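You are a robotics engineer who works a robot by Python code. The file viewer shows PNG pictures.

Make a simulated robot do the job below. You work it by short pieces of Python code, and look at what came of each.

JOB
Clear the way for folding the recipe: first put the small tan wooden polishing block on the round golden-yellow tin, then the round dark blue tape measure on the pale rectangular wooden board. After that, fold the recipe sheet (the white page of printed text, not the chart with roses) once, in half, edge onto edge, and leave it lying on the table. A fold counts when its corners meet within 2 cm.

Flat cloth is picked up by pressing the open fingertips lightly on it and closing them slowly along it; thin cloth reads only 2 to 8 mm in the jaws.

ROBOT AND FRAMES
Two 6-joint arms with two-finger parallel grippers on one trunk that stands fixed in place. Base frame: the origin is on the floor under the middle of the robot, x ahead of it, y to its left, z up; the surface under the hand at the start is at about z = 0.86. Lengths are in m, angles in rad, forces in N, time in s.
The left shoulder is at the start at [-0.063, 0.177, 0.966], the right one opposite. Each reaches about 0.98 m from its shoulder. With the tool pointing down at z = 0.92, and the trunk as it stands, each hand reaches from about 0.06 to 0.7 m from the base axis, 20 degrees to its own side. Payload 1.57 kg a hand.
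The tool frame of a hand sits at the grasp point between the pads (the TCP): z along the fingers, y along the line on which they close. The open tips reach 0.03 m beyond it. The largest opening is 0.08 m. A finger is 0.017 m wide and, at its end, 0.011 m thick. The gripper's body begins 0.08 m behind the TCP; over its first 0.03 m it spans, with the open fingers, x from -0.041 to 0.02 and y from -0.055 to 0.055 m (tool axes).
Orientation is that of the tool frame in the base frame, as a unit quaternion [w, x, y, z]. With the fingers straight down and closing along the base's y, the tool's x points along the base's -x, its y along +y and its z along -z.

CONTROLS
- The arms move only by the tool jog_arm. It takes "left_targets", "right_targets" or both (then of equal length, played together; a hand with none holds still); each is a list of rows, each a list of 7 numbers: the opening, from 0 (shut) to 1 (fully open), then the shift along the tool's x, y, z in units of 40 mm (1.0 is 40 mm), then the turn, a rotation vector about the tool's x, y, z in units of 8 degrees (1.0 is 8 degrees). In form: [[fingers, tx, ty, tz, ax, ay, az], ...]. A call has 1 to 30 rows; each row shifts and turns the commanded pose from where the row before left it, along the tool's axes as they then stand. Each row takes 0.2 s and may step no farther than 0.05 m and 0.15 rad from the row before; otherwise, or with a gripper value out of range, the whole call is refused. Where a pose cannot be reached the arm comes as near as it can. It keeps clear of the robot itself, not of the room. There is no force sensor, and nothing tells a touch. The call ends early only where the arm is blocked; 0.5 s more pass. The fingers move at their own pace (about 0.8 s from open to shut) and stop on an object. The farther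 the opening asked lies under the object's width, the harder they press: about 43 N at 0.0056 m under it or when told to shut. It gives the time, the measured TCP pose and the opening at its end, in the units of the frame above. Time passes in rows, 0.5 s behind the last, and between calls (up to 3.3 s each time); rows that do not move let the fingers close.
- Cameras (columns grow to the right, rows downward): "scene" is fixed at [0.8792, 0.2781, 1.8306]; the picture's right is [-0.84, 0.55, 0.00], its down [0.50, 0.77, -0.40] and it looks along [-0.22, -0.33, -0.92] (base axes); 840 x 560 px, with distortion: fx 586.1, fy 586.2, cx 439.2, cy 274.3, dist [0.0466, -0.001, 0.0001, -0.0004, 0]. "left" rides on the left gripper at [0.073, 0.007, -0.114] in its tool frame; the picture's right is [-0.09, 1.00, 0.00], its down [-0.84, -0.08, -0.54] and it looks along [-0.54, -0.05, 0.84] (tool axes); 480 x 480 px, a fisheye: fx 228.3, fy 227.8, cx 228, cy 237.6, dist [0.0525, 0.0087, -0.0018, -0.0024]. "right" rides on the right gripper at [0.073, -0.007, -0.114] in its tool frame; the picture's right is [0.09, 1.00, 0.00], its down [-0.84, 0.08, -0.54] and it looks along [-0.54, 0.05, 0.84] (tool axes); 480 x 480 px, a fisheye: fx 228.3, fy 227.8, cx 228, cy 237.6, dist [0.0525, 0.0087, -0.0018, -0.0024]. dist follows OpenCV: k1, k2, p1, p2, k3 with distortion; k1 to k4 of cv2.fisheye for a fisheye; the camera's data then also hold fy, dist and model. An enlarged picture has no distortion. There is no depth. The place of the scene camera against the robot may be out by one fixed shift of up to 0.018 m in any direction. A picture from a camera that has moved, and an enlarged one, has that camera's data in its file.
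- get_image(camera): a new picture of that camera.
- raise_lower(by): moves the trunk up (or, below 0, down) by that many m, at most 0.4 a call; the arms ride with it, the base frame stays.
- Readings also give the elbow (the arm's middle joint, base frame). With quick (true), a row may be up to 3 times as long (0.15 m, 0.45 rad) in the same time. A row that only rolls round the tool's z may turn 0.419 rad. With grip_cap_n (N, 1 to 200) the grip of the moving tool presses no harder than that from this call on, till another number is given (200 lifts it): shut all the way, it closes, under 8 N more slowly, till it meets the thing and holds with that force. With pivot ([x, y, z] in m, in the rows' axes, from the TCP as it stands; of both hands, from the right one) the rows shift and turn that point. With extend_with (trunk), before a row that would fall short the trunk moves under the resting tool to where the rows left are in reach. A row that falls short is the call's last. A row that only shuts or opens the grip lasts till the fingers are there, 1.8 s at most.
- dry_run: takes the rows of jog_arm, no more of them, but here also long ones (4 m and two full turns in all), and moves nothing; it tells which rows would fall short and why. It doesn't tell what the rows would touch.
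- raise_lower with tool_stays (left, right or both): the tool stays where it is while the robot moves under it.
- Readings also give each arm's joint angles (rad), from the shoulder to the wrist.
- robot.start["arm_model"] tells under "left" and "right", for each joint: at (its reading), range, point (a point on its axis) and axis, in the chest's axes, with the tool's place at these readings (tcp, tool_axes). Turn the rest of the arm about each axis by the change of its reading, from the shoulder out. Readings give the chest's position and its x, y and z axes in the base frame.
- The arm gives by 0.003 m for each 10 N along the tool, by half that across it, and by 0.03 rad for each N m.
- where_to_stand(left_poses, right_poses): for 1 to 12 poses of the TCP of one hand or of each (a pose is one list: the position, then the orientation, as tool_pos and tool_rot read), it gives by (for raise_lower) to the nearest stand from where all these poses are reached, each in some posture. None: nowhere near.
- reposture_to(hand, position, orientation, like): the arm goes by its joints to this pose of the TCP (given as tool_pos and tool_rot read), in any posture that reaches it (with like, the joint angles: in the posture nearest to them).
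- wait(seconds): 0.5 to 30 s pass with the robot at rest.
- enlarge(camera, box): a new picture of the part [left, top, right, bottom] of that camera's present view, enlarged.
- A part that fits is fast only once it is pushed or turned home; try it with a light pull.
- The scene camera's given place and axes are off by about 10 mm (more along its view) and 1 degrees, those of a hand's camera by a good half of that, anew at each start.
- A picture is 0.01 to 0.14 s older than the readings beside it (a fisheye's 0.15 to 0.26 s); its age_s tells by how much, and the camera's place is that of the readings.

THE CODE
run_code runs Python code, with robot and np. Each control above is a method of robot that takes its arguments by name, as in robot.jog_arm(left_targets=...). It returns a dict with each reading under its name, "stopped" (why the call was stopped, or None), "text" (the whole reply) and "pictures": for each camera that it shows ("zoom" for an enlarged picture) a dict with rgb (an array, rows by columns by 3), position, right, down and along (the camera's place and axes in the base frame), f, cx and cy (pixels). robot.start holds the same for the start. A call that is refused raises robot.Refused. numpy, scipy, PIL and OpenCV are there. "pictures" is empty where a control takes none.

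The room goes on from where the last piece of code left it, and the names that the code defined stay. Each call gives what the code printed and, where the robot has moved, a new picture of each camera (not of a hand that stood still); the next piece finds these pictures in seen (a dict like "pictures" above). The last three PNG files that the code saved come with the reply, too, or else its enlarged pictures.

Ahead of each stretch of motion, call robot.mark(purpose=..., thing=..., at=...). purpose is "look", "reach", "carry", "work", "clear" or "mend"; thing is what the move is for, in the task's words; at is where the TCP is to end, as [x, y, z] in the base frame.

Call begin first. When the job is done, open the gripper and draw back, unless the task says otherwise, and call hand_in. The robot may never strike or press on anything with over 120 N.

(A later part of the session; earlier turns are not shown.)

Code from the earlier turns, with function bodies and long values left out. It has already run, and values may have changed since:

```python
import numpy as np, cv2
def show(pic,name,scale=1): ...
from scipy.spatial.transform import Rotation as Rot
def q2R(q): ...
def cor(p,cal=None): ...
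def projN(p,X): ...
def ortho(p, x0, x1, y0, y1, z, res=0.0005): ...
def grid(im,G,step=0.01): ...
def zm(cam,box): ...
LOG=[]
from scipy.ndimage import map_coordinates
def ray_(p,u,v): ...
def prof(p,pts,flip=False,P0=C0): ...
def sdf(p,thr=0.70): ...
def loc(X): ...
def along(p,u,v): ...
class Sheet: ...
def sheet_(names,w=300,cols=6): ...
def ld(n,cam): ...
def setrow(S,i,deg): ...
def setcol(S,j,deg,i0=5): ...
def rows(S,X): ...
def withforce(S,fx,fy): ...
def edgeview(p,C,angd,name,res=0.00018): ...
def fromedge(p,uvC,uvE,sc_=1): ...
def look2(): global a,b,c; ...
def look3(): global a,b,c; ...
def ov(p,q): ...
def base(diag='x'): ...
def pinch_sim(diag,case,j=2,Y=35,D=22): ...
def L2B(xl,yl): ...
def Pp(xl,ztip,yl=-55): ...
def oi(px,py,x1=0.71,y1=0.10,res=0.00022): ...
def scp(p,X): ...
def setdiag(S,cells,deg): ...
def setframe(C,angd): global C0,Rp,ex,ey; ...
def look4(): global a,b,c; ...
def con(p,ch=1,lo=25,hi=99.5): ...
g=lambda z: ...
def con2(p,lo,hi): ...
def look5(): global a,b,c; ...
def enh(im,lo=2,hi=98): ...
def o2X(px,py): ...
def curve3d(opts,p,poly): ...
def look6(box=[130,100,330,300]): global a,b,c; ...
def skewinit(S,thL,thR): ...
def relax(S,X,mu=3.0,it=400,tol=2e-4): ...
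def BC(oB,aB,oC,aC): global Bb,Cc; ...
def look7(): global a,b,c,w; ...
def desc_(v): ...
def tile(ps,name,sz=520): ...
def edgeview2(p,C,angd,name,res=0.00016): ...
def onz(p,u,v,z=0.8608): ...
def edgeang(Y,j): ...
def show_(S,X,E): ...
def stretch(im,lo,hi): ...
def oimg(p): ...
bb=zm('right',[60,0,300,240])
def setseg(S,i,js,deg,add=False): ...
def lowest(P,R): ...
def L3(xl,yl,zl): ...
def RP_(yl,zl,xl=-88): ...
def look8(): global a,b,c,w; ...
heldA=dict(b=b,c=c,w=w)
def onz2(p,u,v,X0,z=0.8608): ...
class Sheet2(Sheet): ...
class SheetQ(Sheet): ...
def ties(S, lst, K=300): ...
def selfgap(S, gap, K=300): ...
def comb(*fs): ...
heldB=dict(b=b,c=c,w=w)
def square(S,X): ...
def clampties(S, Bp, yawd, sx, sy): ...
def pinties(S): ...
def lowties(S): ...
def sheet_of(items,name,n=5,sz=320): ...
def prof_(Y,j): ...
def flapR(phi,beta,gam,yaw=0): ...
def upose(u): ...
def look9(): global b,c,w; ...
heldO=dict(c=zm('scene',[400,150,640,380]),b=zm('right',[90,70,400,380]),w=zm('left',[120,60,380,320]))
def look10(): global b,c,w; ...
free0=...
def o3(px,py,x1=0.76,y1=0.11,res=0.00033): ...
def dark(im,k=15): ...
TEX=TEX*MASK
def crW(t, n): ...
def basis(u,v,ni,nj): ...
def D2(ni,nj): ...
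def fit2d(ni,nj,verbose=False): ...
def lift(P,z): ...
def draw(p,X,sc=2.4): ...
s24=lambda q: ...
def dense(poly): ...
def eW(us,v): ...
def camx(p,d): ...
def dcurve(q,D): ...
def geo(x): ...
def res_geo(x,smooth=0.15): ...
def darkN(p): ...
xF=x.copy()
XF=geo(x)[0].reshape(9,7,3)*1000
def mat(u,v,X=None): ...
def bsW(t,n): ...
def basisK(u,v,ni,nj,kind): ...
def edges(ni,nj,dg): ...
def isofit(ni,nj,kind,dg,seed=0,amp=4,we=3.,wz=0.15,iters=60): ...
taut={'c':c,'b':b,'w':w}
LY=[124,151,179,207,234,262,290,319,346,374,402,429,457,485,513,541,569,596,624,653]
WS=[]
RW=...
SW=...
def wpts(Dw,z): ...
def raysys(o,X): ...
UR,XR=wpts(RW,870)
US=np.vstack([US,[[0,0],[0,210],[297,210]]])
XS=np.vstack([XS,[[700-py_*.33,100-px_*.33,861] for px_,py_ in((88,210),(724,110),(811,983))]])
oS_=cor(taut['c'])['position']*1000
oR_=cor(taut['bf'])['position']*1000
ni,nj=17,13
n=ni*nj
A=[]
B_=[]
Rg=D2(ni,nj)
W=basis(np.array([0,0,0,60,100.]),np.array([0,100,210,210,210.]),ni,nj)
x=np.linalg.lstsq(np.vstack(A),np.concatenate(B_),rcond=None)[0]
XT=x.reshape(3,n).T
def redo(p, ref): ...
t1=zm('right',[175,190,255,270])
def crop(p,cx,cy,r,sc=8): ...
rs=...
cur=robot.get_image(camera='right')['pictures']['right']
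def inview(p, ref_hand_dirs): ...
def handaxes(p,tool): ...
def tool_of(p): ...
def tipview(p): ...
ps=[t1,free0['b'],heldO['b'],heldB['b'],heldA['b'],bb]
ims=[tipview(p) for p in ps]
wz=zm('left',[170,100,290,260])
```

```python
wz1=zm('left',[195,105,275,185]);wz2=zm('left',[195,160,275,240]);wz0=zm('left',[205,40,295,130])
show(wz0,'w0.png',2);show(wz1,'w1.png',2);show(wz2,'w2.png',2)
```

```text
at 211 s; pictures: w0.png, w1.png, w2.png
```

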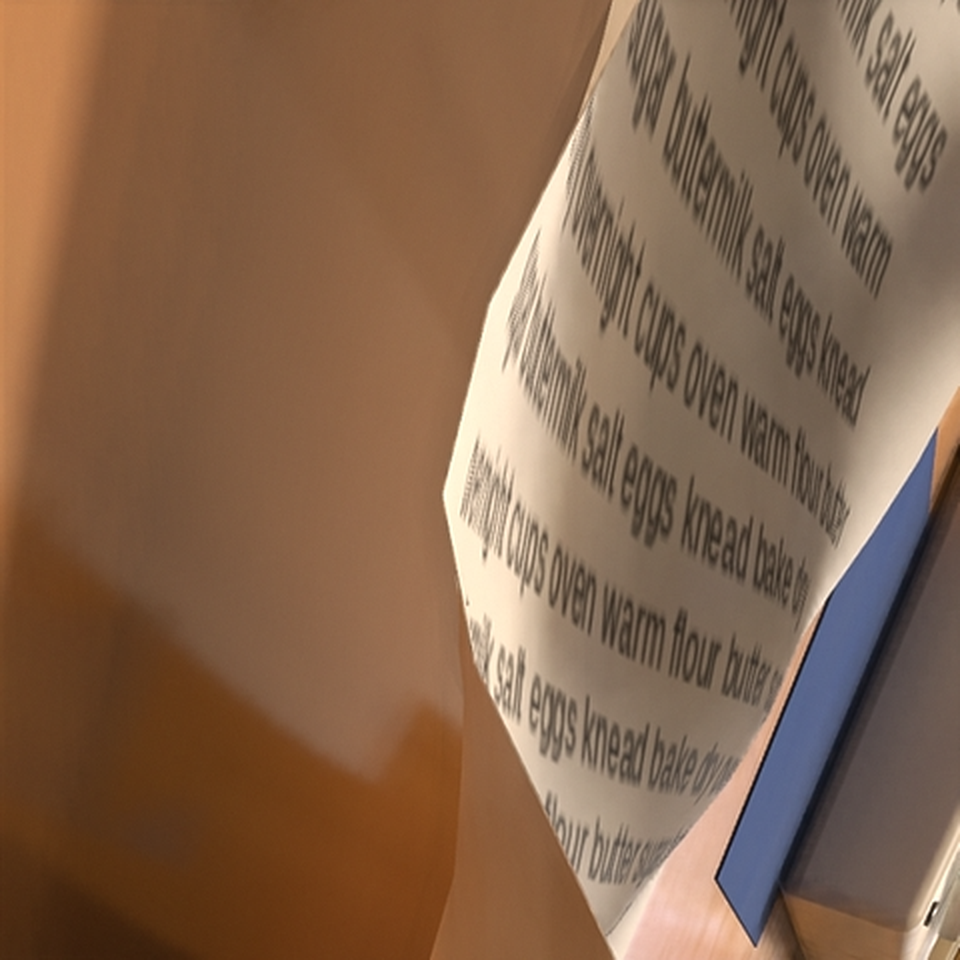

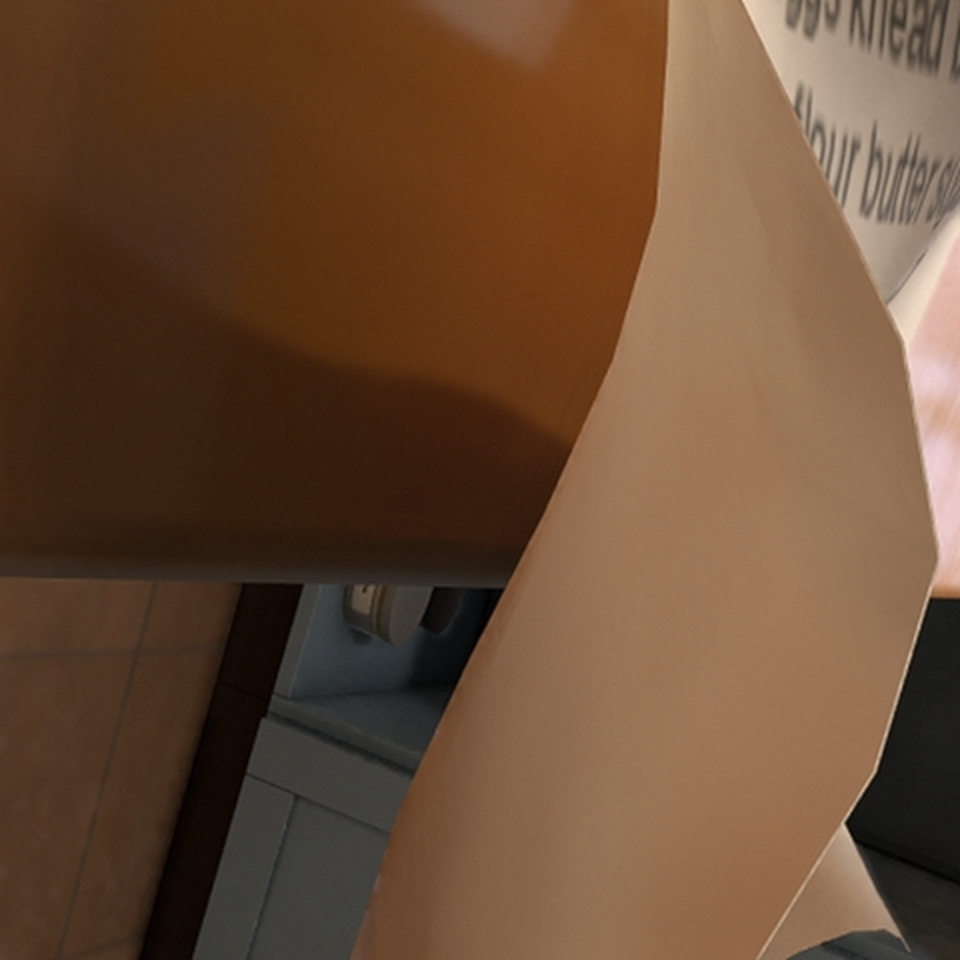

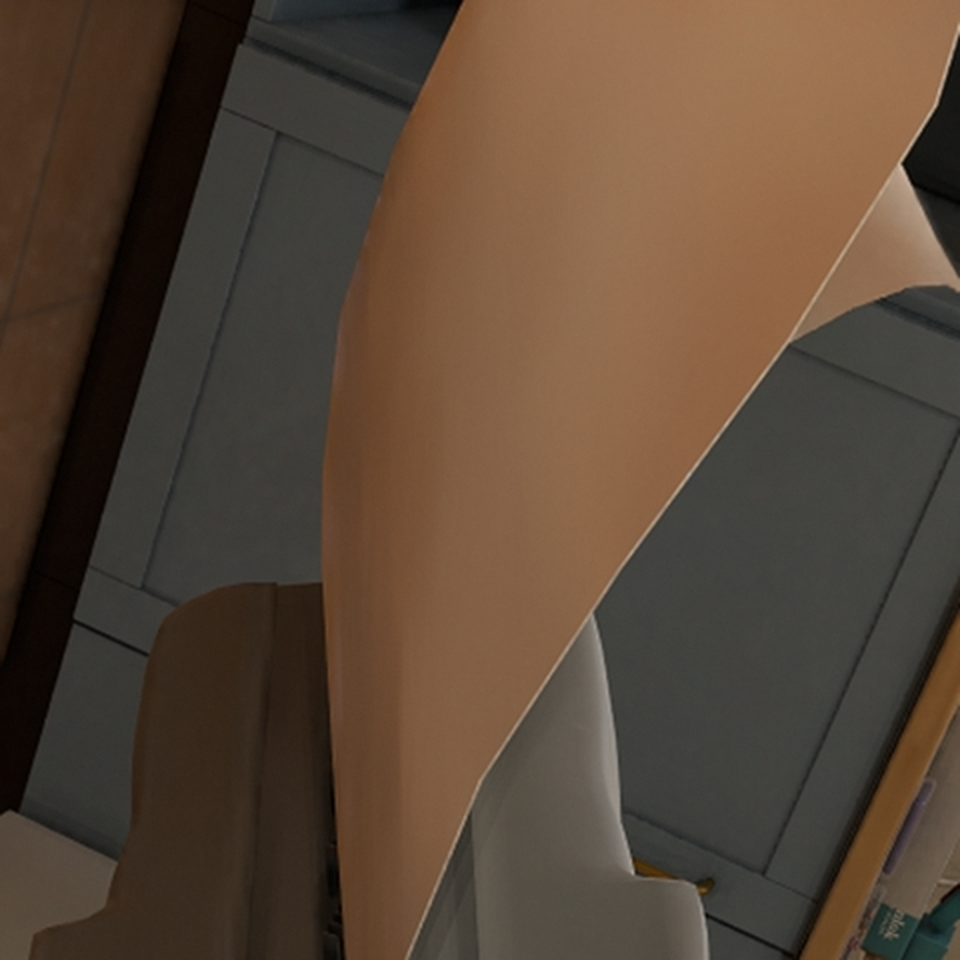

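```python
ce=zm('scene',[455,150,595,244])
imO,G_=ortho(taut['c1'],0.35,0.55,0.0,0.08,0.861,0.0002)
show(grid(imO,G_),'s.png')
g_=imO.astype(float);sc_=g_[...,2]
ed=[]
for i in range(0,len(imO),5):
    row=cv2.GaussianBlur(sc_[i:i+1],(0,0),1.5)[0];j0=np.argmax(np.diff(row[40:330]))+40.5;ed.append((G_[i,0,0],0.08-j0*0.0002))
ed=np.array(ed);print(ed[::6].round(4).tolist())
```

```text
[[0.55, 0.0567], [0.544, 0.0557], [0.538, 0.0547], [0.532, 0.0533], [0.526, 0.0519], [0.52, 0.0501], [0.514, 0.0481], [0.508, 0.0457], [0.502, 0.0435], [0.496, 0.0411], [0.49, 0.0391], [0.484, 0.0375], [0.478, 0.0365], [0.472, 0.0363], [0.466, 0.0367], [0.46, 0.0373], [0.454, 0.0377], [0.448, 0.0371], [0.442, 0.0353], [0.436, 0.0327], [0.43, 0.0299], [0.424, 0.0277], [0.418, 0.0259], [0.412, 0.0257], [0.406, 0.0263], [0.4, 0.0271], [0.394, 0.0283], [0.388, 0.0293], [0.382, 0.0297], [0.376, 0.0295], [0.37, 0.0291], [0.364, 0.0281], [0.358, 0.0357], [0.352, 0.0435]]
at 211 s; pictures: s.png
```

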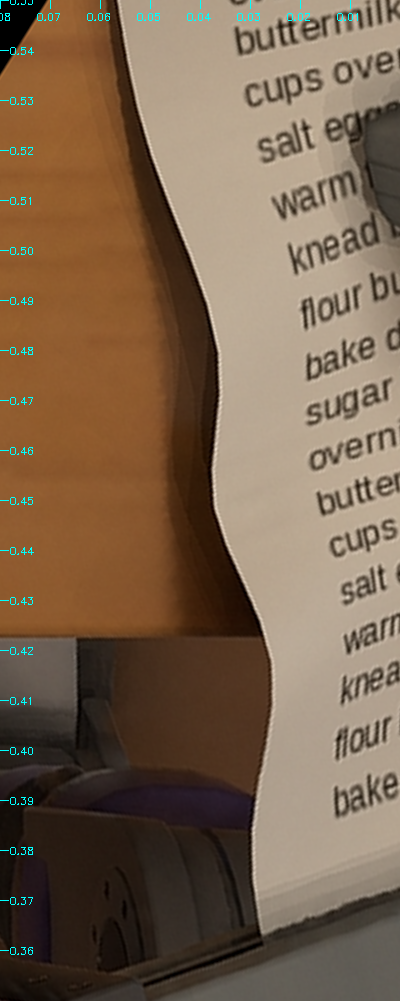

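```python
def rayz(p,u,v):
    o=cor(p);d=o['right']*(u-p['cx'])/p['f']+o['down']*(v-p['cy'])/p.get('fy',p['f'])+o['along'];return o['position'],d/np.linalg.norm(d)
oSm=cor(taut['c1'])['position']
def onedge(p,u,v):
    o,d=rayz(p,u/2-.25,v/2-.25);t=np.arange(0.04,0.25,0.0001);X=o+t[:,None]*d
    Y=oSm+(X-oSm)*((0.861-oSm[2])/(X[:,2]-oSm[2]))[:,None];e=Y[:,1]-np.interp(Y[:,0],ed[::-1,0],ed[::-1,1]);i=np.argmin(abs(e));return X[i]*1000
K=[onedge(wz0,*q) for q in((580,118),(490,305),(443,495),(473,660))]+[onedge(wz1,*q) for q in((903,345),(938,558),(876,770))]+[onedge(wz2,*q) for q in((937,103),(790,343),(617,575),(480,782))]
K=np.array(K);print(K.round(1));d=np.diff(K,axis=0);print(np.linalg.norm(d,axis=1).round(1));print(np.degrees(np.arctan2(d[:,2],np.hypot(d[:,0],d[:,1]))).round(0))
```

```text
[[467.5  42.4 880.7]
 [461.1  42.  879.1]
 [454.4  41.1 879.2]
 [448.9  39.4 882.5]
 [438.9  35.9 894.1]
 [433.   35.4 897.9]
 [425.6  35.9 898.8]
 [425.6  35.9 898.9]
 [416.9  36.9 897.5]
 [407.3  37.7 895. ]
 [398.   38.  893. ]]
[ 6.6  6.8  6.6 15.7  7.1  7.4  0.   8.9 10.   9.5]
[-14.   1.  30.  47.  33.   7.  10.  -9. -15. -12.]
at 211 s; pictures: none, as the robot has not moved
```

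```python
def sub1(n):
    S=np.zeros((2*n-1,n));S[0,0]=S[-1,-1]=1
    for i in range(1,n-1): S[2*i,i-1:i+2]=[1/8,6/8,1/8]
    for i in range(n-1): S[2*i+1,i:i+2]=0.5
    return S
def linW(t,n):
    t=np.clip(t,0,n-1-1e-9);i=np.floor(t).astype(int);f=t-i;W=np.zeros((len(t),n));W[np.arange(len(t)),i]=1-f;W[np.arange(len(t)),i+1]=f;return W
def ccW(u,v,ni=9,nj=7):
    Su=sub1(2*ni-1)@sub1(ni);Sv=sub1(2*nj-1)@sub1(nj)
    a_=linW(np.asarray(u)/297*(4*ni-4),4*ni-3)@Su;b_=linW(np.asarray(v)/210*(4*nj-4),4*nj-3)@Sv
    return (a_[:,:,None]*b_[:,None,:]).reshape(len(a_),-1)
def camof(p):
    o=cor(p);return dict(o=o['position']*1000,M=np.array([o['right'],o['down'],o['along']]),f=p['f'],fy=p.get('fy',p['f']),cx=p['cx'],cy=p['cy'])
def prj(cam,Y,d6=np.zeros(6),jac=False):
    M=Rot.from_rotvec(d6[:3]/1000).as_matrix()@cam['M'];C=(Y-cam['o']-d6[3:])@M.T;z=C[:,2]
    q=np.stack([cam['cx']+cam['f']*C[:,0]/z,cam['cy']+cam['fy']*C[:,1]/z],1)
    if not jac: return q
    D=np.zeros((len(Y),2,3));D[:,0,0]=cam['f']/z;D[:,0,2]=-cam['f']*C[:,0]/z**2;D[:,1,1]=cam['fy']/z;D[:,1,2]=-cam['fy']*C[:,1]/z**2
    JY=D@M;Cx=np.zeros((len(Y),3,3));Cx[:,0,1]=C[:,2];Cx[:,0,2]=-C[:,1];Cx[:,1,0]=-C[:,2];Cx[:,1,2]=C[:,0];Cx[:,2,0]=C[:,1];Cx[:,2,1]=-C[:,0]
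    return q,JY,np.concatenate([D@Cx/1000,-JY],2),z
def gnfit(X,cams,terms,D6=None,dg='n',we=3.,iters=30,wcam=None,ni=9,nj=7,wsm=0.01,ztab=860.5,verbose=False,wt=2.):
    """terms: functions (X,D6)->(res, W, dY(n,3), cam index or None, Jc)"""
    E,L0,U=edges(ni,nj,dg);n=ni*nj;nc=len(cams);D6=np.zeros((nc,6)) if D6 is None else D6.copy();Rg=D2(ni,nj)
    wc=np.array(wcam) if wcam is not None else np.tile([1/5,1/5,1/5,1/2,1/2,1/2],(nc,1))
    def build(X,D6,jac=True):
        H=np.zeros((3*n+6*nc,)*2);g=np.zeros(3*n+6*nc);cs=[]
        def add(r,J):
            cs.append(r@r)
            if jac: H[:]+=J.T@J;g[:]+=J.T@r
        for t in terms:
            r,W,dY,ci,Jc=t(X,D6);J=None
            if jac:
                J=np.zeros((len(r),3*n+6*nc))
                for k in range(3): J[:,k*n:(k+1)*n]=W*dY[:,k:k+1]
                if ci is not None: J[:,3*n+6*ci:3*n+6*ci+6]=Jc
            add(r,J)
        d=X[E[:,0]]-X[E[:,1]];l=np.linalg.norm(d,axis=1);J=np.zeros((len(E),3*n+6*nc))
        for k in range(3): J[np.arange(len(E)),k*n+E[:,0]]=d[:,k]/l;J[np.arange(len(E)),k*n+E[:,1]]=-d[:,k]/l
        add(we*(l-L0),we*J)
        pen=np.minimum(X[:,2]-ztab,0)*(X[:,0]>423);J=np.zeros((n,3*n+6*nc));J[np.arange(n),2*n+np.arange(n)]=pen<0;add(wt*pen,wt*J)
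        J=np.hstack([np.kron(np.eye(3),Rg),np.zeros((3*len(Rg),6*nc))]);add(wsm*(Rg@X).T.ravel(),wsm*J)
        J=np.hstack([np.zeros((6*nc,3*n)),np.diag(wc.ravel())]);add((wc*D6).ravel(),J)
        return np.array(cs),H,g
    lam=0.3
    for it in range(iters):
        cs,H,g=build(X,D6);ok=False
        for tr in range(8):
            s=-np.linalg.solve(H+lam*np.eye(len(g)),g);Xn=X+s[:3*n].reshape(3,n).T;Dn=D6+s[3*n:].reshape(nc,6);c1=build(Xn,Dn,False)[0]
            if c1.sum()<cs.sum(): ok=True;break
            lam*=5
        if not ok: break
        X,D6=Xn,Dn;lam=max(lam/4,1e-4)
        if cs.sum()-c1.sum()<2e-4*cs.sum(): cs=c1;break
    return X,D6,cs
def ptterm(cams,ci,U,q,w=1.,Wf=ccW):
    W=Wf(U[:,0],U[:,1]);W2=np.repeat(W,2,0)
    def t(X,D6):
        qq,JY,Jc,z=prj(cams[ci],W@X,D6[ci],True);s=(w*z/cams[ci]['f'])[:,None]
        return ((qq-q)*s).ravel(),W2,(JY*s[:,:,None]).reshape(-1,3),ci,(Jc*s[:,:,None]).reshape(-1,6)
    return t
def zterm(idx,z,w):
    W=np.eye(63)[idx];return lambda X,D6:(w*(X[idx,2]-z),W,np.tile([0,0,w],(len(idx),1)),None,None)
camsT=[camof(taut['c']),camof(taut['bf']),camof(wz0),camof(wz1),camof(wz2)]
qS=prj(camsT[0],XS);qR=prj(camsT[1],XR)
s=37.125/4
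UL0=np.array([[185.625+k*s,0] for k in(-2,-1,0,1)]);qL0=np.array(((580,118),(490,305),(443,495),(473,660)))/2-.25
UL1=np.array([[222.75+k*s,0] for k in(-1,0,1)]);qL1=np.array(((903,345),(938,558),(876,770)))/2-.25
UL2=np.array([[222.75+k*s,0] for k in(1,2,3,4)]);qL2=np.array(((937,103),(790,343),(617,575),(480,782)))/2-.25
UK=np.vstack([UL0,UL1,UL2]);qK=prj(camsT[0],K)
tT=[ptterm(camsT,0,US,qS),ptterm(camsT,1,UR,qR,0.7),ptterm(camsT,2,UL0,qL0,2),ptterm(camsT,3,UL1,qL1,2),ptterm(camsT,4,UL2,qL2,2),ptterm(camsT,0,UK,qK,0.7)]
wcT=np.array([[3,3,3,3,3,3]]+[[1/5,1/5,1/5,1/2,1/2,1/2]]+[[1,1,1,2,2,2]]*3)
E,L0,U=edges(9,7,'n');X0=basis(U[:,0],U[:,1],17,13)@XT
RT={}
for dg in 'nabcd':
    X=X0.copy();D6=None
    for we in (0.1,0.5,2): X,D6,cs=gnfit(X,camsT,tT,D6,dg,we,wcam=wcT)
    RT[dg]=(X,D6);print(dg,cs.round(1),cs.sum().round(1),D6[1].round(1))
np.set_printoptions(linewidth=200,suppress=True,precision=0)
print(RT['n'][0][:,2].reshape(9,7)-860)
np.set_printoptions(precision=4)
```

```text
n [126.  121.3  10.1   0.6   9.   12.1  23.    0.1   4.3  10.3] 316.7 [-0.6  4.5 -7.6 -1.8 -2.   2.5]
a [174.1 182.2  15.5   2.2  11.   51.2 187.2   0.6   3.7  39.7] 667.3 [ 2.8  1.1 -1.3 -2.9 -3.9  2.8]
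b [159.  134.8  15.6   2.2  13.   42.1 160.2   0.2   3.8  29.8] 560.8 [ 4.1  0.4 -3.2 -2.6 -3.   2.2]
c [161.3 169.1  20.5   2.   11.9  41.6 183.9   0.1   3.7  33.9] 628.1 [ 2.5  1.2 -1.8 -3.  -3.7  2.3]
d [173.8 135.   10.8   3.   13.8  62.1 155.4   1.6   3.6  45.8] 604.9 [ 3.4 -0.5  0.4 -2.9 -3.1  2.9]
[[ 0. 10.  0.  1.  7. 11. 20.]
 [ 2.  8. 15. 20. 18. 16.  9.]
 [ 8. 14. 13. 10. 15. 26. 12.]
 [13.  3.  0.  4.  1. 15. 14.]
 [27. 18. 13.  4.  7. 22.  0.]
 [12.  2.  0.  8. 23. 25.  2.]
 [45. 28. 23. 27. 11.  2.  0.]
 [32. 15.  2.  0. -7. 13.  1.]
 [29. 26. 18. 15. 17.  1. 13.]]
at 211 s; pictures: none, as the robot has not moved
```

```python
Su_=sub1(17)@sub1(9);Sv_=sub1(13)@sub1(7)
AU=linW(np.arange(743)*0.4/297*32,33)@Su_;AV=linW(np.arange(526)*0.4/210*24,25)@Sv_
def surf(X): return np.einsum('ai,ijk,bj->abk',AU,X.reshape(9,7,3),AV,optimize=True)
def warp(p,cam,X,d6):
    Y=surf(X).reshape(-1,3);q,_,_,z=prj(cam,Y,d6,True);q[z<5]=-100;q=q.reshape(743,526,2).astype(np.float32)
    return cv2.remap(p['rgb'].astype(np.uint8),q[...,0],q[...,1],cv2.INTER_CUBIC),q
def darkM(im):
    g=im.astype(np.float32).mean(2);bg=cv2.GaussianBlur(cv2.morphologyEx(g,cv2.MORPH_CLOSE,np.ones((17,17),np.uint8)),(0,0),3);return np.clip(1-g/np.maximum(bg,1),0,1).astype(np.float32)
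TEXf=TEX.astype(np.float32)
def match(p,cam,X,d6,rad=8,thr=0.72,hw=16,step=20):
    im,q=warp(p,cam,X,d6);I=cv2.GaussianBlur(darkM(im),(0,0),1.2);Tt=cv2.GaussianBlur(TEXf,(0,0),1.0);U=[];Q=[];S=[];Dv=[]
    for y in [52]+LY:
        hh=20 if y==52 else 11
        for x in range(62,465,step):
            t=Tt[y-hh:y+hh+1,x-hw:x+hw+1]
            if t.std()<0.35*Tt[115:660,60:420].std(): continue
            if (q[y-hh:y+hh+1,x-hw:x+hw+1].min()<1): continue
            R=cv2.matchTemplate(I[y-hh-rad:y+hh+rad+1,x-hw-rad:x+hw+rad+1],t,cv2.TM_CCOEFF_NORMED);i,j=np.unravel_index(R.argmax(),R.shape)
            if R[i,j]<thr or i in(0,2*rad) or j in(0,2*rad): continue
            di=(R[i-1,j]-R[i+1,j])/(2*(R[i-1,j]-2*R[i,j]+R[i+1,j]));dj=(R[i,j-1]-R[i,j+1])/(2*(R[i,j-1]-2*R[i,j]+R[i,j+1]))
            yy,xx=y+i+di-rad,x+j+dj-rad;U.append((y*0.4,x*0.4));Q.append([map_coordinates(q[...,k],[[yy],[xx]],order=1)[0] for k in(0,1)]);S.append(R[i,j]);Dv.append((yy-y,xx-x))
    return np.array(U),np.array(Q),np.array(S),np.array(Dv)*0.4,im
X,D6=RT['n']
for rnd in range(5):
    mS=match(taut['c'],camsT[0],X,D6[0],rad=8 if rnd<3 else 4);mR_=match(taut['bf'],camsT[1],X,D6[1],rad=8 if rnd<3 else 4)
    kS=np.linalg.norm(mS[3],axis=1)<(3.5,3,2,1.5,1.2)[rnd];kR=np.linalg.norm(mR_[3],axis=1)<(3.5,3,2,1.5,1.2)[rnd]
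    tT2=[ptterm(camsT,0,mS[0][kS],mS[1][kS],2),ptterm(camsT,1,mR_[0][kR],mR_[1][kR],2)]+tT[2:]+[ptterm(camsT,0,US[-3:],qS[-3:],2),ptterm(camsT,0,US,qS,0.2),ptterm(camsT,1,UR,qR,0.2)]
    X,D6,cs=gnfit(X,camsT,tT2,D6,'n',0.5,wcam=wcT);print(kS.sum(),kR.sum(),np.sqrt((mS[3][kS]**2).mean()).round(2),np.sqrt((mR_[3][kR]**2).mean()).round(2),cs.round(1),D6[1].round(1))
RT['p']=(X,D6)
show(np.hstack([mS[4],mR_[4]]),'m.png')
def report(X):
    Y=X.reshape(9,7,3);np.set_printoptions(linewidth=220,suppress=True,precision=0)
    print('z');print(Y[...,2]-860);print('lu | lv');print(np.hstack([np.linalg.norm(np.diff(Y,axis=0),axis=2),np.linalg.norm(np.diff(Y,axis=1),axis=2)[:8]]))
    print('diag a | b');print(np.hstack([np.linalg.norm(Y[1:,1:]-Y[:-1,:-1],axis=2),np.linalg.norm(Y[1:,:-1]-Y[:-1,1:],axis=2)]));np.set_printoptions(precision=4)
report(X)
```

```text
254 293 1.19 1.06 [26.5 31.9  5.5  0.1  1.9  3.7  0.  16.2  6.9 82.1  0.5  3.5  7.2] [ 3.1  4.8  2.7 -2.4 -2.8  0.8]
309 333 0.37 0.27 [49.6 31.7  5.6  0.1  1.9  3.9  0.  19.8  6.8 98.9  0.8  3.4  9.1] [ 3.   5.9  4.4 -2.6 -2.9  0.9]
309 334 0.16 0.2 [50.6 31.1  5.7  0.1  1.9  3.9  0.  19.7  6.8 99.3  0.8  3.4  9.2] [ 3.   5.9  4.5 -2.6 -2.9  0.9]
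307 334 0.12 0.2 [22.7 29.4  5.7  0.1  1.9  3.9  0.  19.7  6.8 97.   0.7  3.4  9.4] [ 3.2  6.3  3.9 -2.6 -2.9  0.8]
308 333 0.11 0.19 [22.4 29.3  5.7  0.1  1.9  4.   0.  19.7  6.8 96.7  0.6  3.4  9.4] [ 3.3  6.2  4.  -2.6 -2.9  0.8]
z
[[  2.   2.   5.   8.  10.  10.  11.]
 [  2.   7.  15.  21.  22.  20.  23.]
 [  4.  16.  14.   5.  13.  21.  26.]
 [ 11.   1.   1.   1.   3.   8.  20.]
 [ 28.  12.   0.   0.   1.   9.  18.]
 [ 13.   7.   4.   5.  21.  20.   5.]
 [ 45.  20.  12.  23.   6.   0.   0.]
 [ 31.  11.  -2.  -6. -11.  -6.  10.]
 [ 30.  27.  13.  -0.  18.  20.  41.]]
lu | lv
[[37. 37. 37. 38. 37. 37. 37. 35. 35. 35. 35. 35. 35.]
 [37. 38. 37. 38. 38. 37. 37. 35. 35. 35. 35. 35. 35.]
 [38. 37. 37. 37. 37. 38. 37. 36. 35. 36. 35. 35. 35.]
 [41. 37. 37. 37. 38. 37. 37. 35. 35. 35. 34. 35. 35.]
 [37. 34. 33. 37. 40. 37. 37. 34. 34. 36. 36. 35. 35.]
 [37. 25. 29. 38. 37. 37. 37. 37. 36. 36. 35. 33. 35.]
 [42. 41. 40. 42. 38. 40. 37. 37. 32. 36. 37. 35. 35.]
 [38. 39. 39. 38. 37. 37. 37. 36. 35. 36. 36. 35. 35.]]
diag a | b
[[51. 51. 52. 51. 51. 51. 51. 51. 51. 52. 51. 51.]
 [52. 50. 50. 51. 51. 50. 51. 51. 51. 52. 51. 52.]
 [47. 51. 51. 51. 51. 50. 51. 51. 50. 50. 51. 52.]
 [48. 50. 50. 52. 52. 52. 56. 50. 52. 50. 50. 50.]
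 [43. 48. 50. 52. 49. 45. 55. 48. 49. 50. 53. 51.]
 [40. 42. 49. 42. 47. 51. 51. 44. 49. 51. 53. 48.]
 [54. 54. 51. 57. 50. 51. 56. 51. 57. 50. 53. 51.]
 [49. 53. 52. 43. 47. 54. 53. 52. 52. 51. 53. 47.]]
at 211 s; pictures: m.png
```

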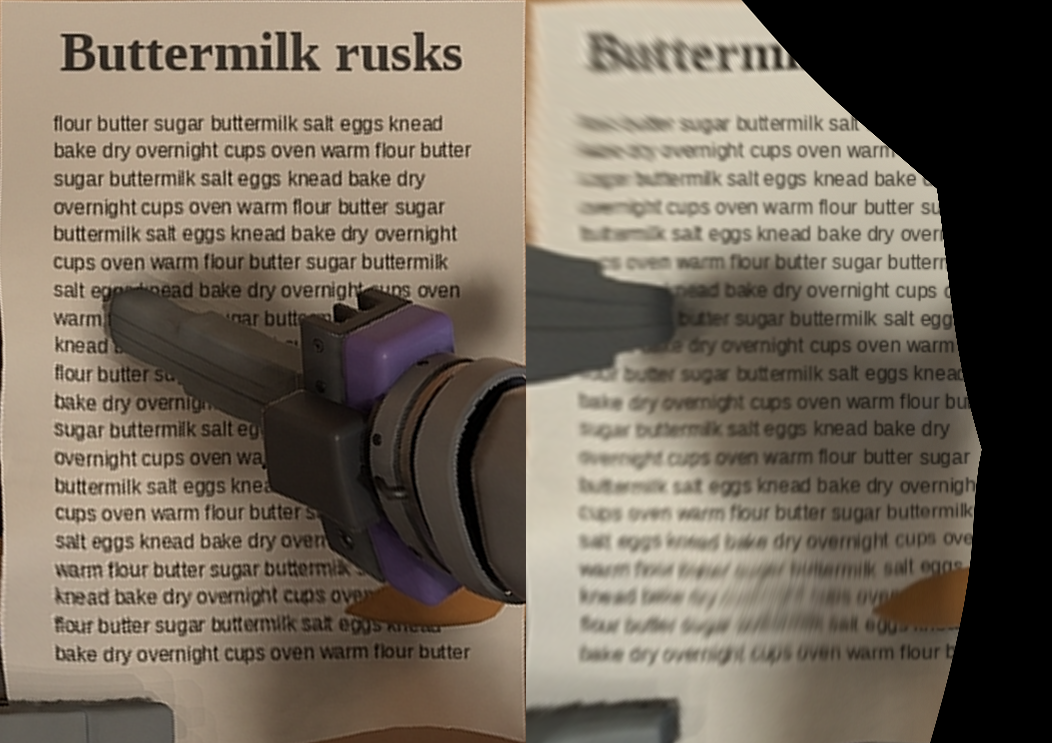

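```python
def tris(ni,nj,dg):
    id_=np.arange(ni*nj).reshape(ni,nj);F=[]
    for i in range(ni-1):
        for j in range(nj-1):
            k_=dg if dg in 'ab' else ('ab'[(i+j)%2] if dg=='c' else 'ab'[(i+j+1)%2])
            p00,p01,p10,p11=id_[i,j],id_[i,j+1],id_[i+1,j],id_[i+1,j+1]
            F+= [(p00,p10,p11),(p00,p11,p01)] if k_=='a' else [(p00,p10,p01),(p10,p11,p01)]
    return np.array(F)
def loop1(F,U,corners):
    n=len(U);ed_={}
    for f in F:
        for k in range(3): ed_.setdefault(tuple(sorted((f[k],f[(k+1)%3]))),[]).append(f[(k+2)%3])
    S=np.zeros((n+len(ed_),n));nb=[[] for _ in range(n)];bn=[[] for _ in range(n)];ei={};Un=[*U]
    for m,((a_,b_),op) in enumerate(ed_.items()):
        ei[a_,b_]=n+m;nb[a_].append(b_);nb[b_].append(a_);Un.append((U[a_]+U[b_])/2)
        if len(op)==1: S[n+m,[a_,b_]]=.5;bn[a_].append(b_);bn[b_].append(a_)
        else: S[n+m,[a_,b_]]=3/8;S[n+m,op]=1/8
    for i in range(n):
        if i in corners: S[i,i]=1
        elif bn[i]: S[i,i]=.75;S[i,bn[i]]=.125
        else: k=len(nb[i]);be=3/(8*k) if k>3 else 3/16;S[i,i]=1-k*be;S[i,nb[i]]=be
    e=lambda a_,b_:ei[tuple(sorted((a_,b_)))];Fn=[]
    for a_,b_,c_ in F: Fn+=[(a_,e(a_,b_),e(a_,c_)),(b_,e(b_,c_),e(a_,b_)),(c_,e(a_,c_),e(b_,c_)),(e(a_,b_),e(b_,c_),e(a_,c_))]
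    return S,np.array(Fn),np.array(Un)
def loopW(dg,ni=9,nj=7):
    F=tris(ni,nj,dg);U=edges(ni,nj,'n')[2];co={0,nj-1,ni*nj-1,ni*nj-nj};S1,F,U=loop1(F,U,co);S2,F,U=loop1(F,U,co);S=S2@S1
    gi=np.round(U[:,0]/297*(4*ni-4)).astype(int);gj=np.round(U[:,1]/210*(4*nj-4)).astype(int);Sg=np.zeros((4*ni-3,4*nj-3,ni*nj));Sg[gi,gj]=S
    return lambda u,v:np.einsum('ai,aj,ijk->ak',linW(np.asarray(u)/297*(4*ni-4),4*ni-3),linW(np.asarray(v)/210*(4*nj-4),4*nj-3),Sg,optimize=True)
DT=[(0,mS[0][kS],mS[1][kS],2),(1,mR_[0][kR],mR_[1][kR],2),(2,UL0,qL0,2),(3,UL1,qL1,2),(4,UL2,qL2,2),(0,UK,qK,0.7),(0,US[-3:],qS[-3:],2)]
def tryfit(DT,cams,X0,D60,Wf,dg,we,ni=9,nj=7,wc=None,**kw):
    tt=[ptterm(cams,ci,U,q,w_,Wf) for ci,U,q,w_ in DT];U=edges(ni,nj,'n')[2];X=ccW(U[:,0],U[:,1])@X0 if (ni,nj)!=(9,7) else X0.copy();D6=D60
    for w_ in we: X,D6,cs=gnfit(X,cams,tt,D6,dg,w_,wcam=wc,ni=ni,nj=nj,**kw)
    return X,D6,cs
X0,D60=RT['p']
for name,Wf in [('cc',ccW),('cr',lambda u,v:basis(u,v,9,7))]+[('loop'+d_,loopW(d_)) for d_ in 'abcd']:
    for we in (0.05,0.5):
        X,D6,cs=tryfit(DT,camsT,X0,D60,Wf,'n',[we],wc=wcT);RT[name,we]=(X,D6);print(name,we,cs.round(0),cs.sum().round(1))
```

```text
cc 0.05 [10. 17.  3.  0.  0.  3.  0.  2.  0.  4.  9.] 48.8
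cc 0.5 [23. 29.  6.  0.  2.  4.  0. 97.  1.  3.  9.] 173.5
cr 0.05 [37. 80.  2.  2.  0.  3.  0.  1.  0.  1. 11.] 138.0
cr 0.5 [36. 83.  5.  2.  0.  5.  0. 87.  0.  1. 12.] 232.3
loopa 0.05 [ 50. 105.  11.   0.   1.   2.   0.  10.   1.   6.  11.] 197.0
loopa 0.5 [ 65. 175.  11.   0.   2.   3.   0. 108.   1.   3.  12.] 381.6
loopb 0.05 [44. 71.  5.  1.  7.  5.  0.  3.  1.  4. 12.] 152.5
loopb 0.5 [ 60.  96.   9.   0.   8.   5.   0. 103.   1.   3.  11.] 296.2
loopc 0.05 [3914. 3693.   25.   13.   22.   93.    1.  203.    4.   70.   22.] 8060.8
loopc 0.5 [4659. 5461.   15.    5.    9.   30.    3. 1039.    3.   11.   21.] 11253.8
loopd 0.05 [3785. 3771.   10.    3.    7.  103.    0.  236.    7.   74.   40.] 8036.7
loopd 0.5 [4882. 5336.    6.    2.    6.   20.    1. 1031.    1.   10.   38.] 11332.3
at 211 s; pictures: none, as the robot has not moved
```

```python
report(RT['cc',0.05][0])
X,D6=RT['cc',0.05]
for rnd in range(3):
    mS=match(taut['c'],camsT[0],X,D6[0],rad=4);mR_=match(taut['bf'],camsT[1],X,D6[1],rad=4)
    kS=np.linalg.norm(mS[3],axis=1)<0.7;kR=np.linalg.norm(mR_[3],axis=1)<0.8
    DT[0]=(0,mS[0][kS],mS[1][kS],2);DT[1]=(1,mR_[0][kR],mR_[1][kR],2)
    X,D6,cs=tryfit(DT,camsT,X,D6,ccW,'n',[0.1],wc=wcT);print(kS.sum(),kR.sum(),cs.round(1),D6[1].round(1))
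RT['best']=(X,D6);report(X)
for ni,nj in ((8,7),(9,6),(9,7),(9,8),(10,7),(10,8),(11,8),(13,9),(17,13)):
    Wf=lambda u,v:ccW(u,v,ni,nj)
    for we in (0.02,1.0):
        Xn,Dn,cs=tryfit(DT,camsT,X,D6,Wf,'n',[we] if we<0.1 else [0.2,we],ni,nj,wc=wcT);print(ni,nj,we,cs.round(0))
```

```text
z
[[  1.   2.   4.   8.  12.  15.  15.]
 [  2.   7.  14.  21.  22.  20.  22.]
 [  4.  16.  14.   5.  13.  21.  25.]
 [  8.   2.   0.   0.   3.   8.  19.]
 [ 30.  11.   0.   0.   0.   7.  16.]
 [ 11.   8.   3.   4.  20.  22.   4.]
 [ 46.  19.  12.  23.   6.   0.   0.]
 [ 30.  10.  -3.  -9. -11. -10.   4.]
 [ 35.  27.  13.   4.  19.  28.  34.]]
lu | lv
[[35. 37. 37. 38. 38. 37. 37. 35. 35. 35. 34. 34. 35.]
 [39. 38. 37. 39. 38. 37. 37. 35. 35. 35. 35. 35. 35.]
 [34. 38. 36. 37. 37. 38. 37. 37. 34. 36. 34. 35. 35.]
 [47. 35. 38. 36. 38. 38. 39. 35. 35. 35. 35. 35. 35.]
 [38. 34. 33. 37. 40. 38. 35. 35. 33. 36. 35. 35. 36.]
 [40. 23. 30. 38. 37. 35. 37. 37. 36. 35. 36. 33. 37.]
 [44. 42. 40. 46. 39. 51. 39. 38. 32. 36. 37. 36. 33.]
 [37. 38. 39. 40. 36. 39. 37. 37. 35. 37. 36. 35. 36.]]
diag a | b
[[50. 51. 52. 51. 52. 52. 50. 51. 51. 51. 50. 50.]
 [53. 50. 50. 51. 51. 51. 52. 51. 51. 52. 51. 52.]
 [48. 51. 51. 51. 51. 51. 51. 52. 50. 50. 51. 52.]
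 [50. 49. 51. 52. 52. 54. 56. 50. 52. 50. 51. 50.]
 [43. 48. 50. 52. 50. 45. 56. 48. 50. 50. 53. 50.]
 [41. 42. 49. 42. 44. 52. 52. 44. 49. 51. 54. 45.]
 [56. 54. 52. 58. 56. 57. 58. 52. 58. 52. 57. 55.]
 [50. 53. 53. 45. 47. 51. 51. 52. 52. 53. 52. 49.]]
308 333 [ 9.4 16.9  2.6  0.4  0.5  2.9  0.   8.2  0.2  4.3  9.1] [ 2.9  6.3  6.  -2.7 -3.1  0.5]
308 333 [ 9.4 17.   2.6  0.4  0.5  2.9  0.   8.2  0.2  4.3  9.1] [ 2.9  6.3  6.  -2.7 -3.1  0.5]
308 333 [ 9.5 17.   2.6  0.4  0.5  2.9  0.   8.2  0.2  4.3  9.1] [ 2.9  6.3  6.  -2.7 -3.1  0.5]
z
[[  1.   2.   5.   8.  12.  14.  14.]
 [  2.   7.  14.  21.  22.  20.  22.]
 [  4.  16.  14.   5.  13.  21.  25.]
 [  8.   2.   0.   0.   3.   8.  19.]
 [ 29.  11.   0.   0.   0.   7.  18.]
 [ 11.   8.   3.   4.  20.  23.   5.]
 [ 46.  19.  12.  23.   6.   0.   0.]
 [ 30.  10.  -3.  -9. -11. -10.   3.]
 [ 35.  27.  13.   4.  19.  27.  34.]]
lu | lv
[[36. 37. 37. 38. 38. 37. 37. 35. 35. 35. 34. 34. 35.]
 [39. 38. 37. 39. 38. 37. 37. 34. 35. 35. 35. 35. 35.]
 [34. 38. 36. 37. 37. 38. 37. 37. 34. 36. 34. 35. 35.]
 [46. 35. 38. 36. 38. 38. 38. 35. 36. 35. 35. 35. 35.]
 [38. 34. 33. 37. 40. 37. 37. 35. 33. 36. 35. 35. 35.]
 [40. 24. 29. 38. 37. 36. 37. 37. 36. 35. 36. 33. 36.]
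 [44. 42. 40. 46. 39. 50. 39. 38. 32. 37. 37. 36. 34.]
 [37. 38. 39. 40. 36. 38. 37. 37. 35. 37. 36. 35. 36.]]
diag a | b
[[50. 51. 52. 51. 51. 52. 50. 51. 51. 51. 51. 50.]
 [53. 50. 50. 51. 51. 51. 52. 51. 51. 52. 51. 52.]
 [48. 50. 51. 51. 51. 51. 51. 52. 50. 50. 51. 52.]
 [50. 49. 51. 52. 52. 53. 56. 50. 52. 50. 51. 50.]
 [43. 48. 50. 52. 50. 44. 56. 48. 50. 50. 53. 50.]
 [41. 42. 49. 42. 44. 53. 52. 44. 49. 51. 55. 45.]
 [56. 54. 52. 57. 55. 57. 58. 52. 58. 52. 57. 54.]
 [50. 53. 53. 45. 46. 50. 52. 52. 53. 53. 52. 49.]]
8 7 0.02 [126. 248.  29.   4.  17.   9.   0.   2.   1.   7.  16.]
8 7 1.0 [206. 335. 155.  16.  20.  21.   0. 375.   2.   3.  24.]
9 6 0.02 [29. 45.  4.  1.  0.  6.  0.  1.  1.  7. 12.]
9 6 1.0 [ 82. 114.  10.   0.   5.   9.   0. 261.   3.   3.  14.]
9 7 0.02 [ 9. 16.  2.  0.  0.  3.  0.  0.  0.  5.  9.]
9 7 1.0 [ 52.  74.  11.   0.   4.   5.   0. 238.   1.   3.  11.]
9 8 0.02 [ 7. 14.  2.  0.  0.  2.  0.  0.  0.  5.  8.]
9 8 1.0 [ 51.  64.   9.   0.   4.   4.   0. 215.   1.   3.   9.]
10 7 0.02 [27. 40.  8.  4.  1.  4.  0.  2.  0.  7. 10.]
10 7 1.0 [ 91. 149.  33.  11.  10.  13.   0. 301.   3.   3.  22.]
10 8 0.02 [26. 38.  7.  4.  1.  3.  0.  2.  0.  7.  9.]
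10 8 1.0 [100. 148.  30.  11.  10.  16.   0. 265.   1.   3.  19.]
11 8 0.02 [15. 25.  5.  1.  0.  2.  0.  2.  0.  7.  9.]
11 8 1.0 [ 54.  88.  16.   7.  12.   7.   0. 196.   2.   2.  16.]
13 9 0.02 [ 6. 11.  1.  1.  0.  0.  0.  0.  0.  1.  7.]
13 9 1.0 [ 36.  50.   7.   1.   1.   8.   0. 121.   0.   3.   9.]
17 13 0.02 [3. 6. 0. 0. 0. 0. 0. 0. 0. 1. 7.]
17 13 1.0 [20. 29.  3.  1.  1.  3.  0. 93.  0.  2.  8.]
at 211 s; pictures: none, as the robot has not moved
```

```python
print({k:(v['cam'],v['rgb'].shape,round(v['f'])) for k,v in free0.items()})
gu2,gv2=[a_.ravel() for a_ in np.meshgrid(np.linspace(0,297,33),np.linspace(0,210,25),indexing='ij')]
Wc=ccW(gu2,gv2);Rg=D2(9,7)
X=np.linalg.lstsq(np.vstack([Wc,0.1*Rg]),np.vstack([basis(gu2,gv2,9,7)@XF.reshape(63,3),np.zeros((len(Rg),3))]),rcond=None)[0]
keys=['c','b','w','b1','w1'];camsF=[camof(free0[k]) for k in keys];print(xF[63:].round(1))
D6=np.zeros((5,6));D6[1]=D6[3]=RT['best'][1][1]
ims=[warp(free0[k],camsF[i],X,D6[i])[0] for i,k in enumerate(keys)];show(np.hstack(ims[:3]),'m.png');show(np.hstack(ims[3:]),'m2.png');XF0=X
```

```text
{'c': ('scene', (564, 840, 3), 1441), 'c1': ('scene', (564, 840, 3), 2760), 'c2': ('scene', (564, 840, 3), 2366), 'b': ('right', (480, 480, 3), 334), 'b1': ('right', (480, 480, 3), 656), 'w': ('left', (480, 480, 3), 294), 'w1': ('left', (480, 480, 3), 496)}
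[ 13.1  -3.9   8.5   4.1  -1.3  -0.4   2.3 -10.3   5.9  -0.9   2.   -2.2]
at 211 s; pictures: m.png, m2.png
```

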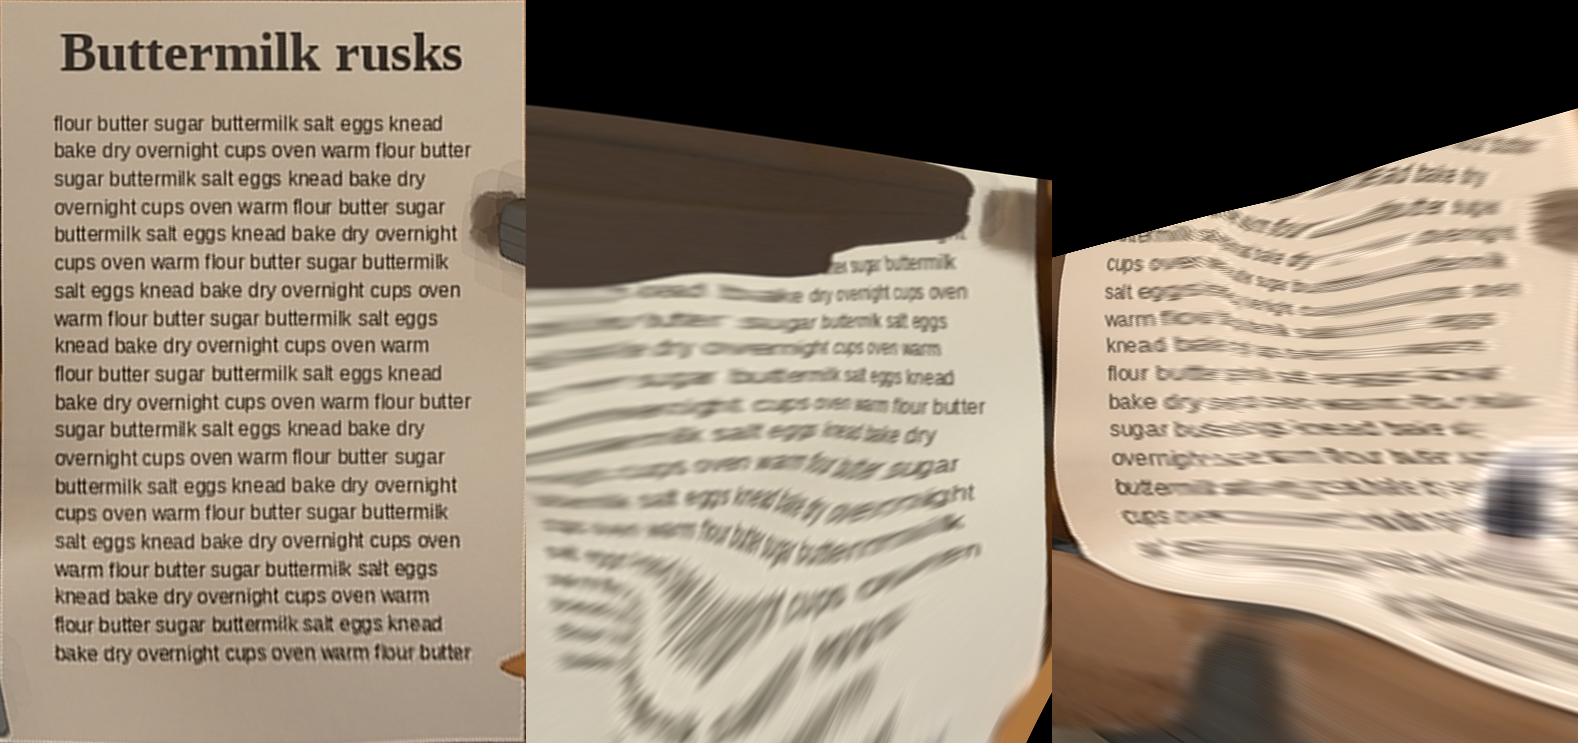

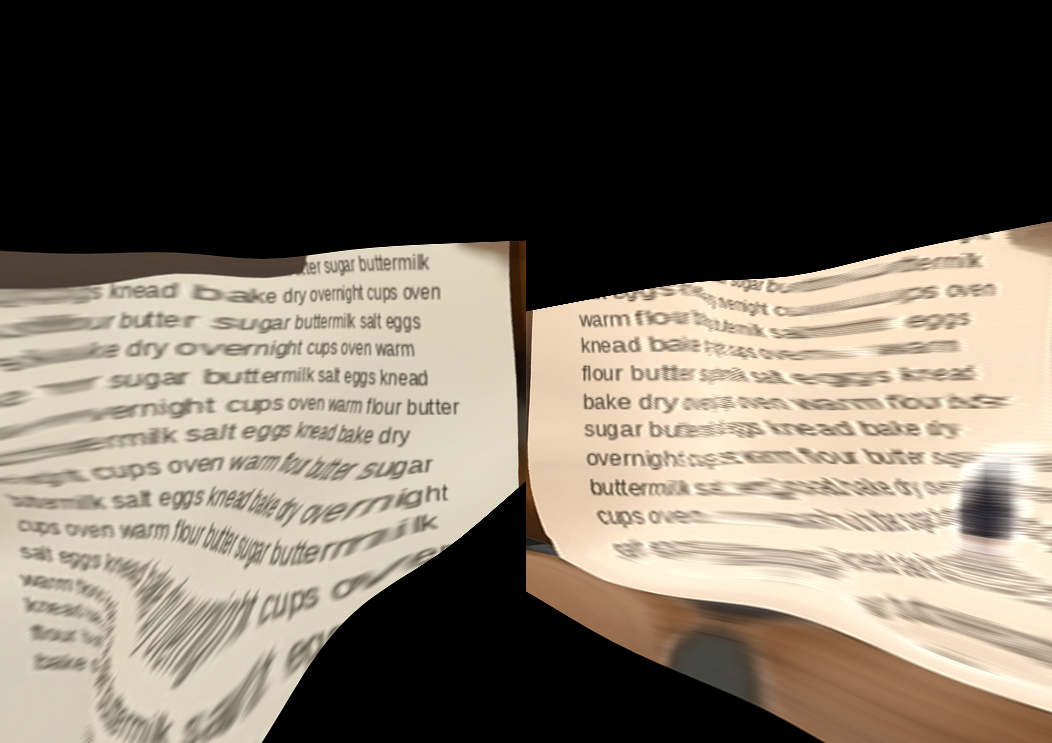

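```python
BW={6:{5:(328,264),6:(365,263)},7:{2:(108,290),3:(192,293),4:(283,296),5:(311,295),6:(373,293),7:(404,292)},8:{2:(118,321),3:(210,323),4:(294,322),5:(361,321),6:(388,321)},
9:{2:(124,350),3:(174,349),4:(308,348),5:(342,348),6:(375,349)},10:{2:(108,381),3:(203,377),4:(318,376),5:(345,378),6:(381,378)},11:{3:(226,405),4:(289,405),5:(327,406),6:(366,407),7:(406,408)},
12:{2:(183,434),3:(240,430),4:(296,431),5:(339,434),6:(379,437)},13:{1:(94,472),2:(168,465),3:(228,463),4:(282,464),5:(317,469),6:(361,470)},14:{0:(5,502),1:(115,500),2:(160,497),3:(208,499),4:(250,505),5:(281,513),6:(300,515)},
15:{0:(17,526),1:(65,529),2:(119,531),3:(172,533),4:(205,540),5:(237,551),6:(268,556)},16:{0:(19,551),1:(60,555),2:(105,564),6:(290,612),7:(368,585)},17:{0:(19,580),1:(76,586),5:(258,690),6:(310,650)},18:{0:(27,605)},19:{0:(29,636),1:(76,640)},20:{0:(33,661),1:(90,662)}}
LW={8:{0:(580,320),1:(636,318),2:(693,320),6:(912,322)},9:{0:(581,346),1:(648,344),6:(885,347)},10:{0:(582,373),1:(627,374),2:(700,376),4:(780,377),5:(820,378),6:(897,373)},11:{0:(582,402),1:(637,402),2:(682,403),4:(745,404),5:(804,403),6:(885,401)},
12:{0:(584,430),1:(645,429),3:(730,430),4:(770,429),5:(858,428),6:(925,430)},13:{0:(587,459),1:(685,460),4:(806,458),5:(866,459),6:(920,462)},14:{0:(590,487),1:(690,490)},15:{0:(597,517),1:(645,516)},16:{0:(614,548),1:(660,546)}}
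def fromwarp(Dw,q,off=0):
    U=[];Q=[]
    for k,d_ in Dw.items():
        for j,(x_,y_) in d_.items(): U.append(((LY[k-1]+1)*0.4,WS[k-1][j]*0.4));Q.append(q[y_,x_-off])
    return np.array(U),np.array(Q,float)
D6=np.zeros((5,6));D6[1]=D6[3]=RT['best'][1][1]
UB,qB=fromwarp(BW,warp(free0['b1'],camsF[3],XF0,D6[3])[1]);UW_,qW=fromwarp(LW,warp(free0['w1'],camsF[4],XF0,D6[4])[1],526)
mS=match(free0['c'],camsF[0],XF0,D6[0],rad=5)
UC=np.array([[0,0],[0,210],[297,0],[297,210.]]);qC=prj(camsF[0],np.array([[700-py_*.33,100-px_*.33,861] for px_,py_ in((72,194),(687,50),(231,1027),(812,895))]))
DF=[(0,mS[0],mS[1],2),(3,UB,qB,0.8),(4,UW_,qW,0.8),(0,UC,qC,2)]
wcF=np.array([[3]*6]+[[1/5,1/5,1/5,1/2,1/2,1/2]]*4)
X,D6,cs=tryfit(DF,camsF,XF0,D6,ccW,'n',[0.1,0.3],wc=wcF);print(cs.round(1),D6[3:].round(1))
for rnd in range(4):
    m3=match(free0['b1'],camsF[3],X,D6[3],rad=8,thr=0.65);m4=match(free0['w1'],camsF[4],X,D6[4],rad=8,thr=0.65);mS=match(free0['c'],camsF[0],X,D6[0],rad=4)
    k3=np.linalg.norm(m3[3],axis=1)<2.5;k4=np.linalg.norm(m4[3],axis=1)<2.5
    DF2=[(0,mS[0],mS[1],2),(3,m3[0][k3],m3[1][k3],2),(4,m4[0][k4],m4[1][k4],2)]+DF[1:]
    X,D6,cs=tryfit(DF2,camsF,X,D6,ccW,'n',[0.3],wc=wcF);print(k3.sum(),k4.sum(),cs.round(1),D6[3:].round(1).tolist())
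report(X);XFree,DFree=X,D6
D6[2]=D6[4]
show(np.hstack([m3[4],m4[4],warp(free0['w'],camsF[2],X,D6[2])[0]]),'m.png')
```

```text
[ 3.4 54.6 21.5  0.  22.5  0.   1.7  5. ] [[ 1.8 -0.9  2.  -2.5  2.3 -1.3]
 [-0.8 -2.7 -0.9  0.6 -0.2  1.7]]
156 137 [ 9.3 29.2 18.6 61.5 25.2  0.  35.   0.   2.   2.9] [[0.6, 1.7, 1.0, -1.9, 0.3, -0.3], [-1.8, -1.5, 0.8, 0.6, 0.2, 2.4]]
180 162 [ 5.4 15.4 15.6 73.3 25.9  0.  35.8  0.1  2.1  2.8] [[-0.5, 1.6, 0.7, -1.6, -0.2, 0.1], [-1.5, -0.8, 0.5, 0.7, 0.6, 2.5]]
202 174 [ 5.6 20.5 10.1 78.1 26.3  0.  38.2  0.1  2.1  2.9] [[-0.5, 1.5, 0.5, -1.6, -0.1, 0.2], [-1.3, -0.6, 0.6, 0.8, 0.7, 2.7]]
204 179 [ 7.4 26.7 26.3 78.4 26.6  0.  41.4  0.1  2.2  2.8] [[-0.5, 1.5, 0.8, -1.6, -0.2, 0.1], [-1.7, -0.5, 0.5, 0.7, 0.6, 2.6]]
z
[[  5.   4.   3.   4.   3.   3.   1.]
 [  4.   7.  11.  12.   9.   5.   4.]
 [  7.  15.  10.   3.   4.   7.   5.]
 [ 13.  18.  13.   3.   2.   3.   5.]
 [  0.  14.  13.   3.   1.   3.   5.]
 [  4.  16.  17.   6.  20.  25.  13.]
 [ 43.  36.  31.  37.  26.  15.  18.]
 [ 35.  18.  14.  17.   5.  -1.   6.]
 [ 20.   9.   4.  -3.  -7. -15.  -9.]]
lu | lv
[[37. 37. 37. 38. 37. 37. 37. 35. 35. 35. 35. 35. 35.]
 [37. 37. 37. 37. 37. 36. 37. 35. 35. 35. 35. 35. 35.]
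 [38. 37. 37. 37. 36. 37. 37. 35. 35. 35. 35. 35. 35.]
 [37. 36. 36. 37. 39. 38. 37. 35. 35. 35. 34. 35. 35.]
 [39. 34. 33. 37. 36. 37. 36. 36. 34. 35. 35. 35. 36.]
 [41. 27. 30. 40. 39. 42. 36. 36. 33. 36. 36. 35. 35.]
 [41. 44. 39. 42. 43. 42. 37. 34. 35. 34. 38. 36. 32.]
 [37. 38. 37. 37. 36. 37. 37. 36. 34. 36. 39. 35. 34.]]
diag a | b
[[51. 51. 52. 51. 51. 51. 51. 51. 51. 51. 51. 51.]
 [51. 50. 51. 51. 50. 50. 51. 51. 51. 51. 51. 51.]
 [52. 51. 50. 50. 50. 51. 51. 51. 51. 50. 51. 51.]
 [49. 49. 50. 52. 52. 52. 52. 50. 51. 51. 51. 51.]
 [50. 47. 51. 49. 50. 48. 53. 48. 49. 51. 51. 52.]
 [45. 41. 47. 49. 52. 51. 50. 46. 50. 52. 53. 51.]
 [55. 55. 53. 63. 58. 46. 54. 53. 54. 51. 52. 56.]
 [52. 50. 52. 56. 50. 39. 50. 51. 50. 49. 52. 59.]]
at 211 s; pictures: m.png
```

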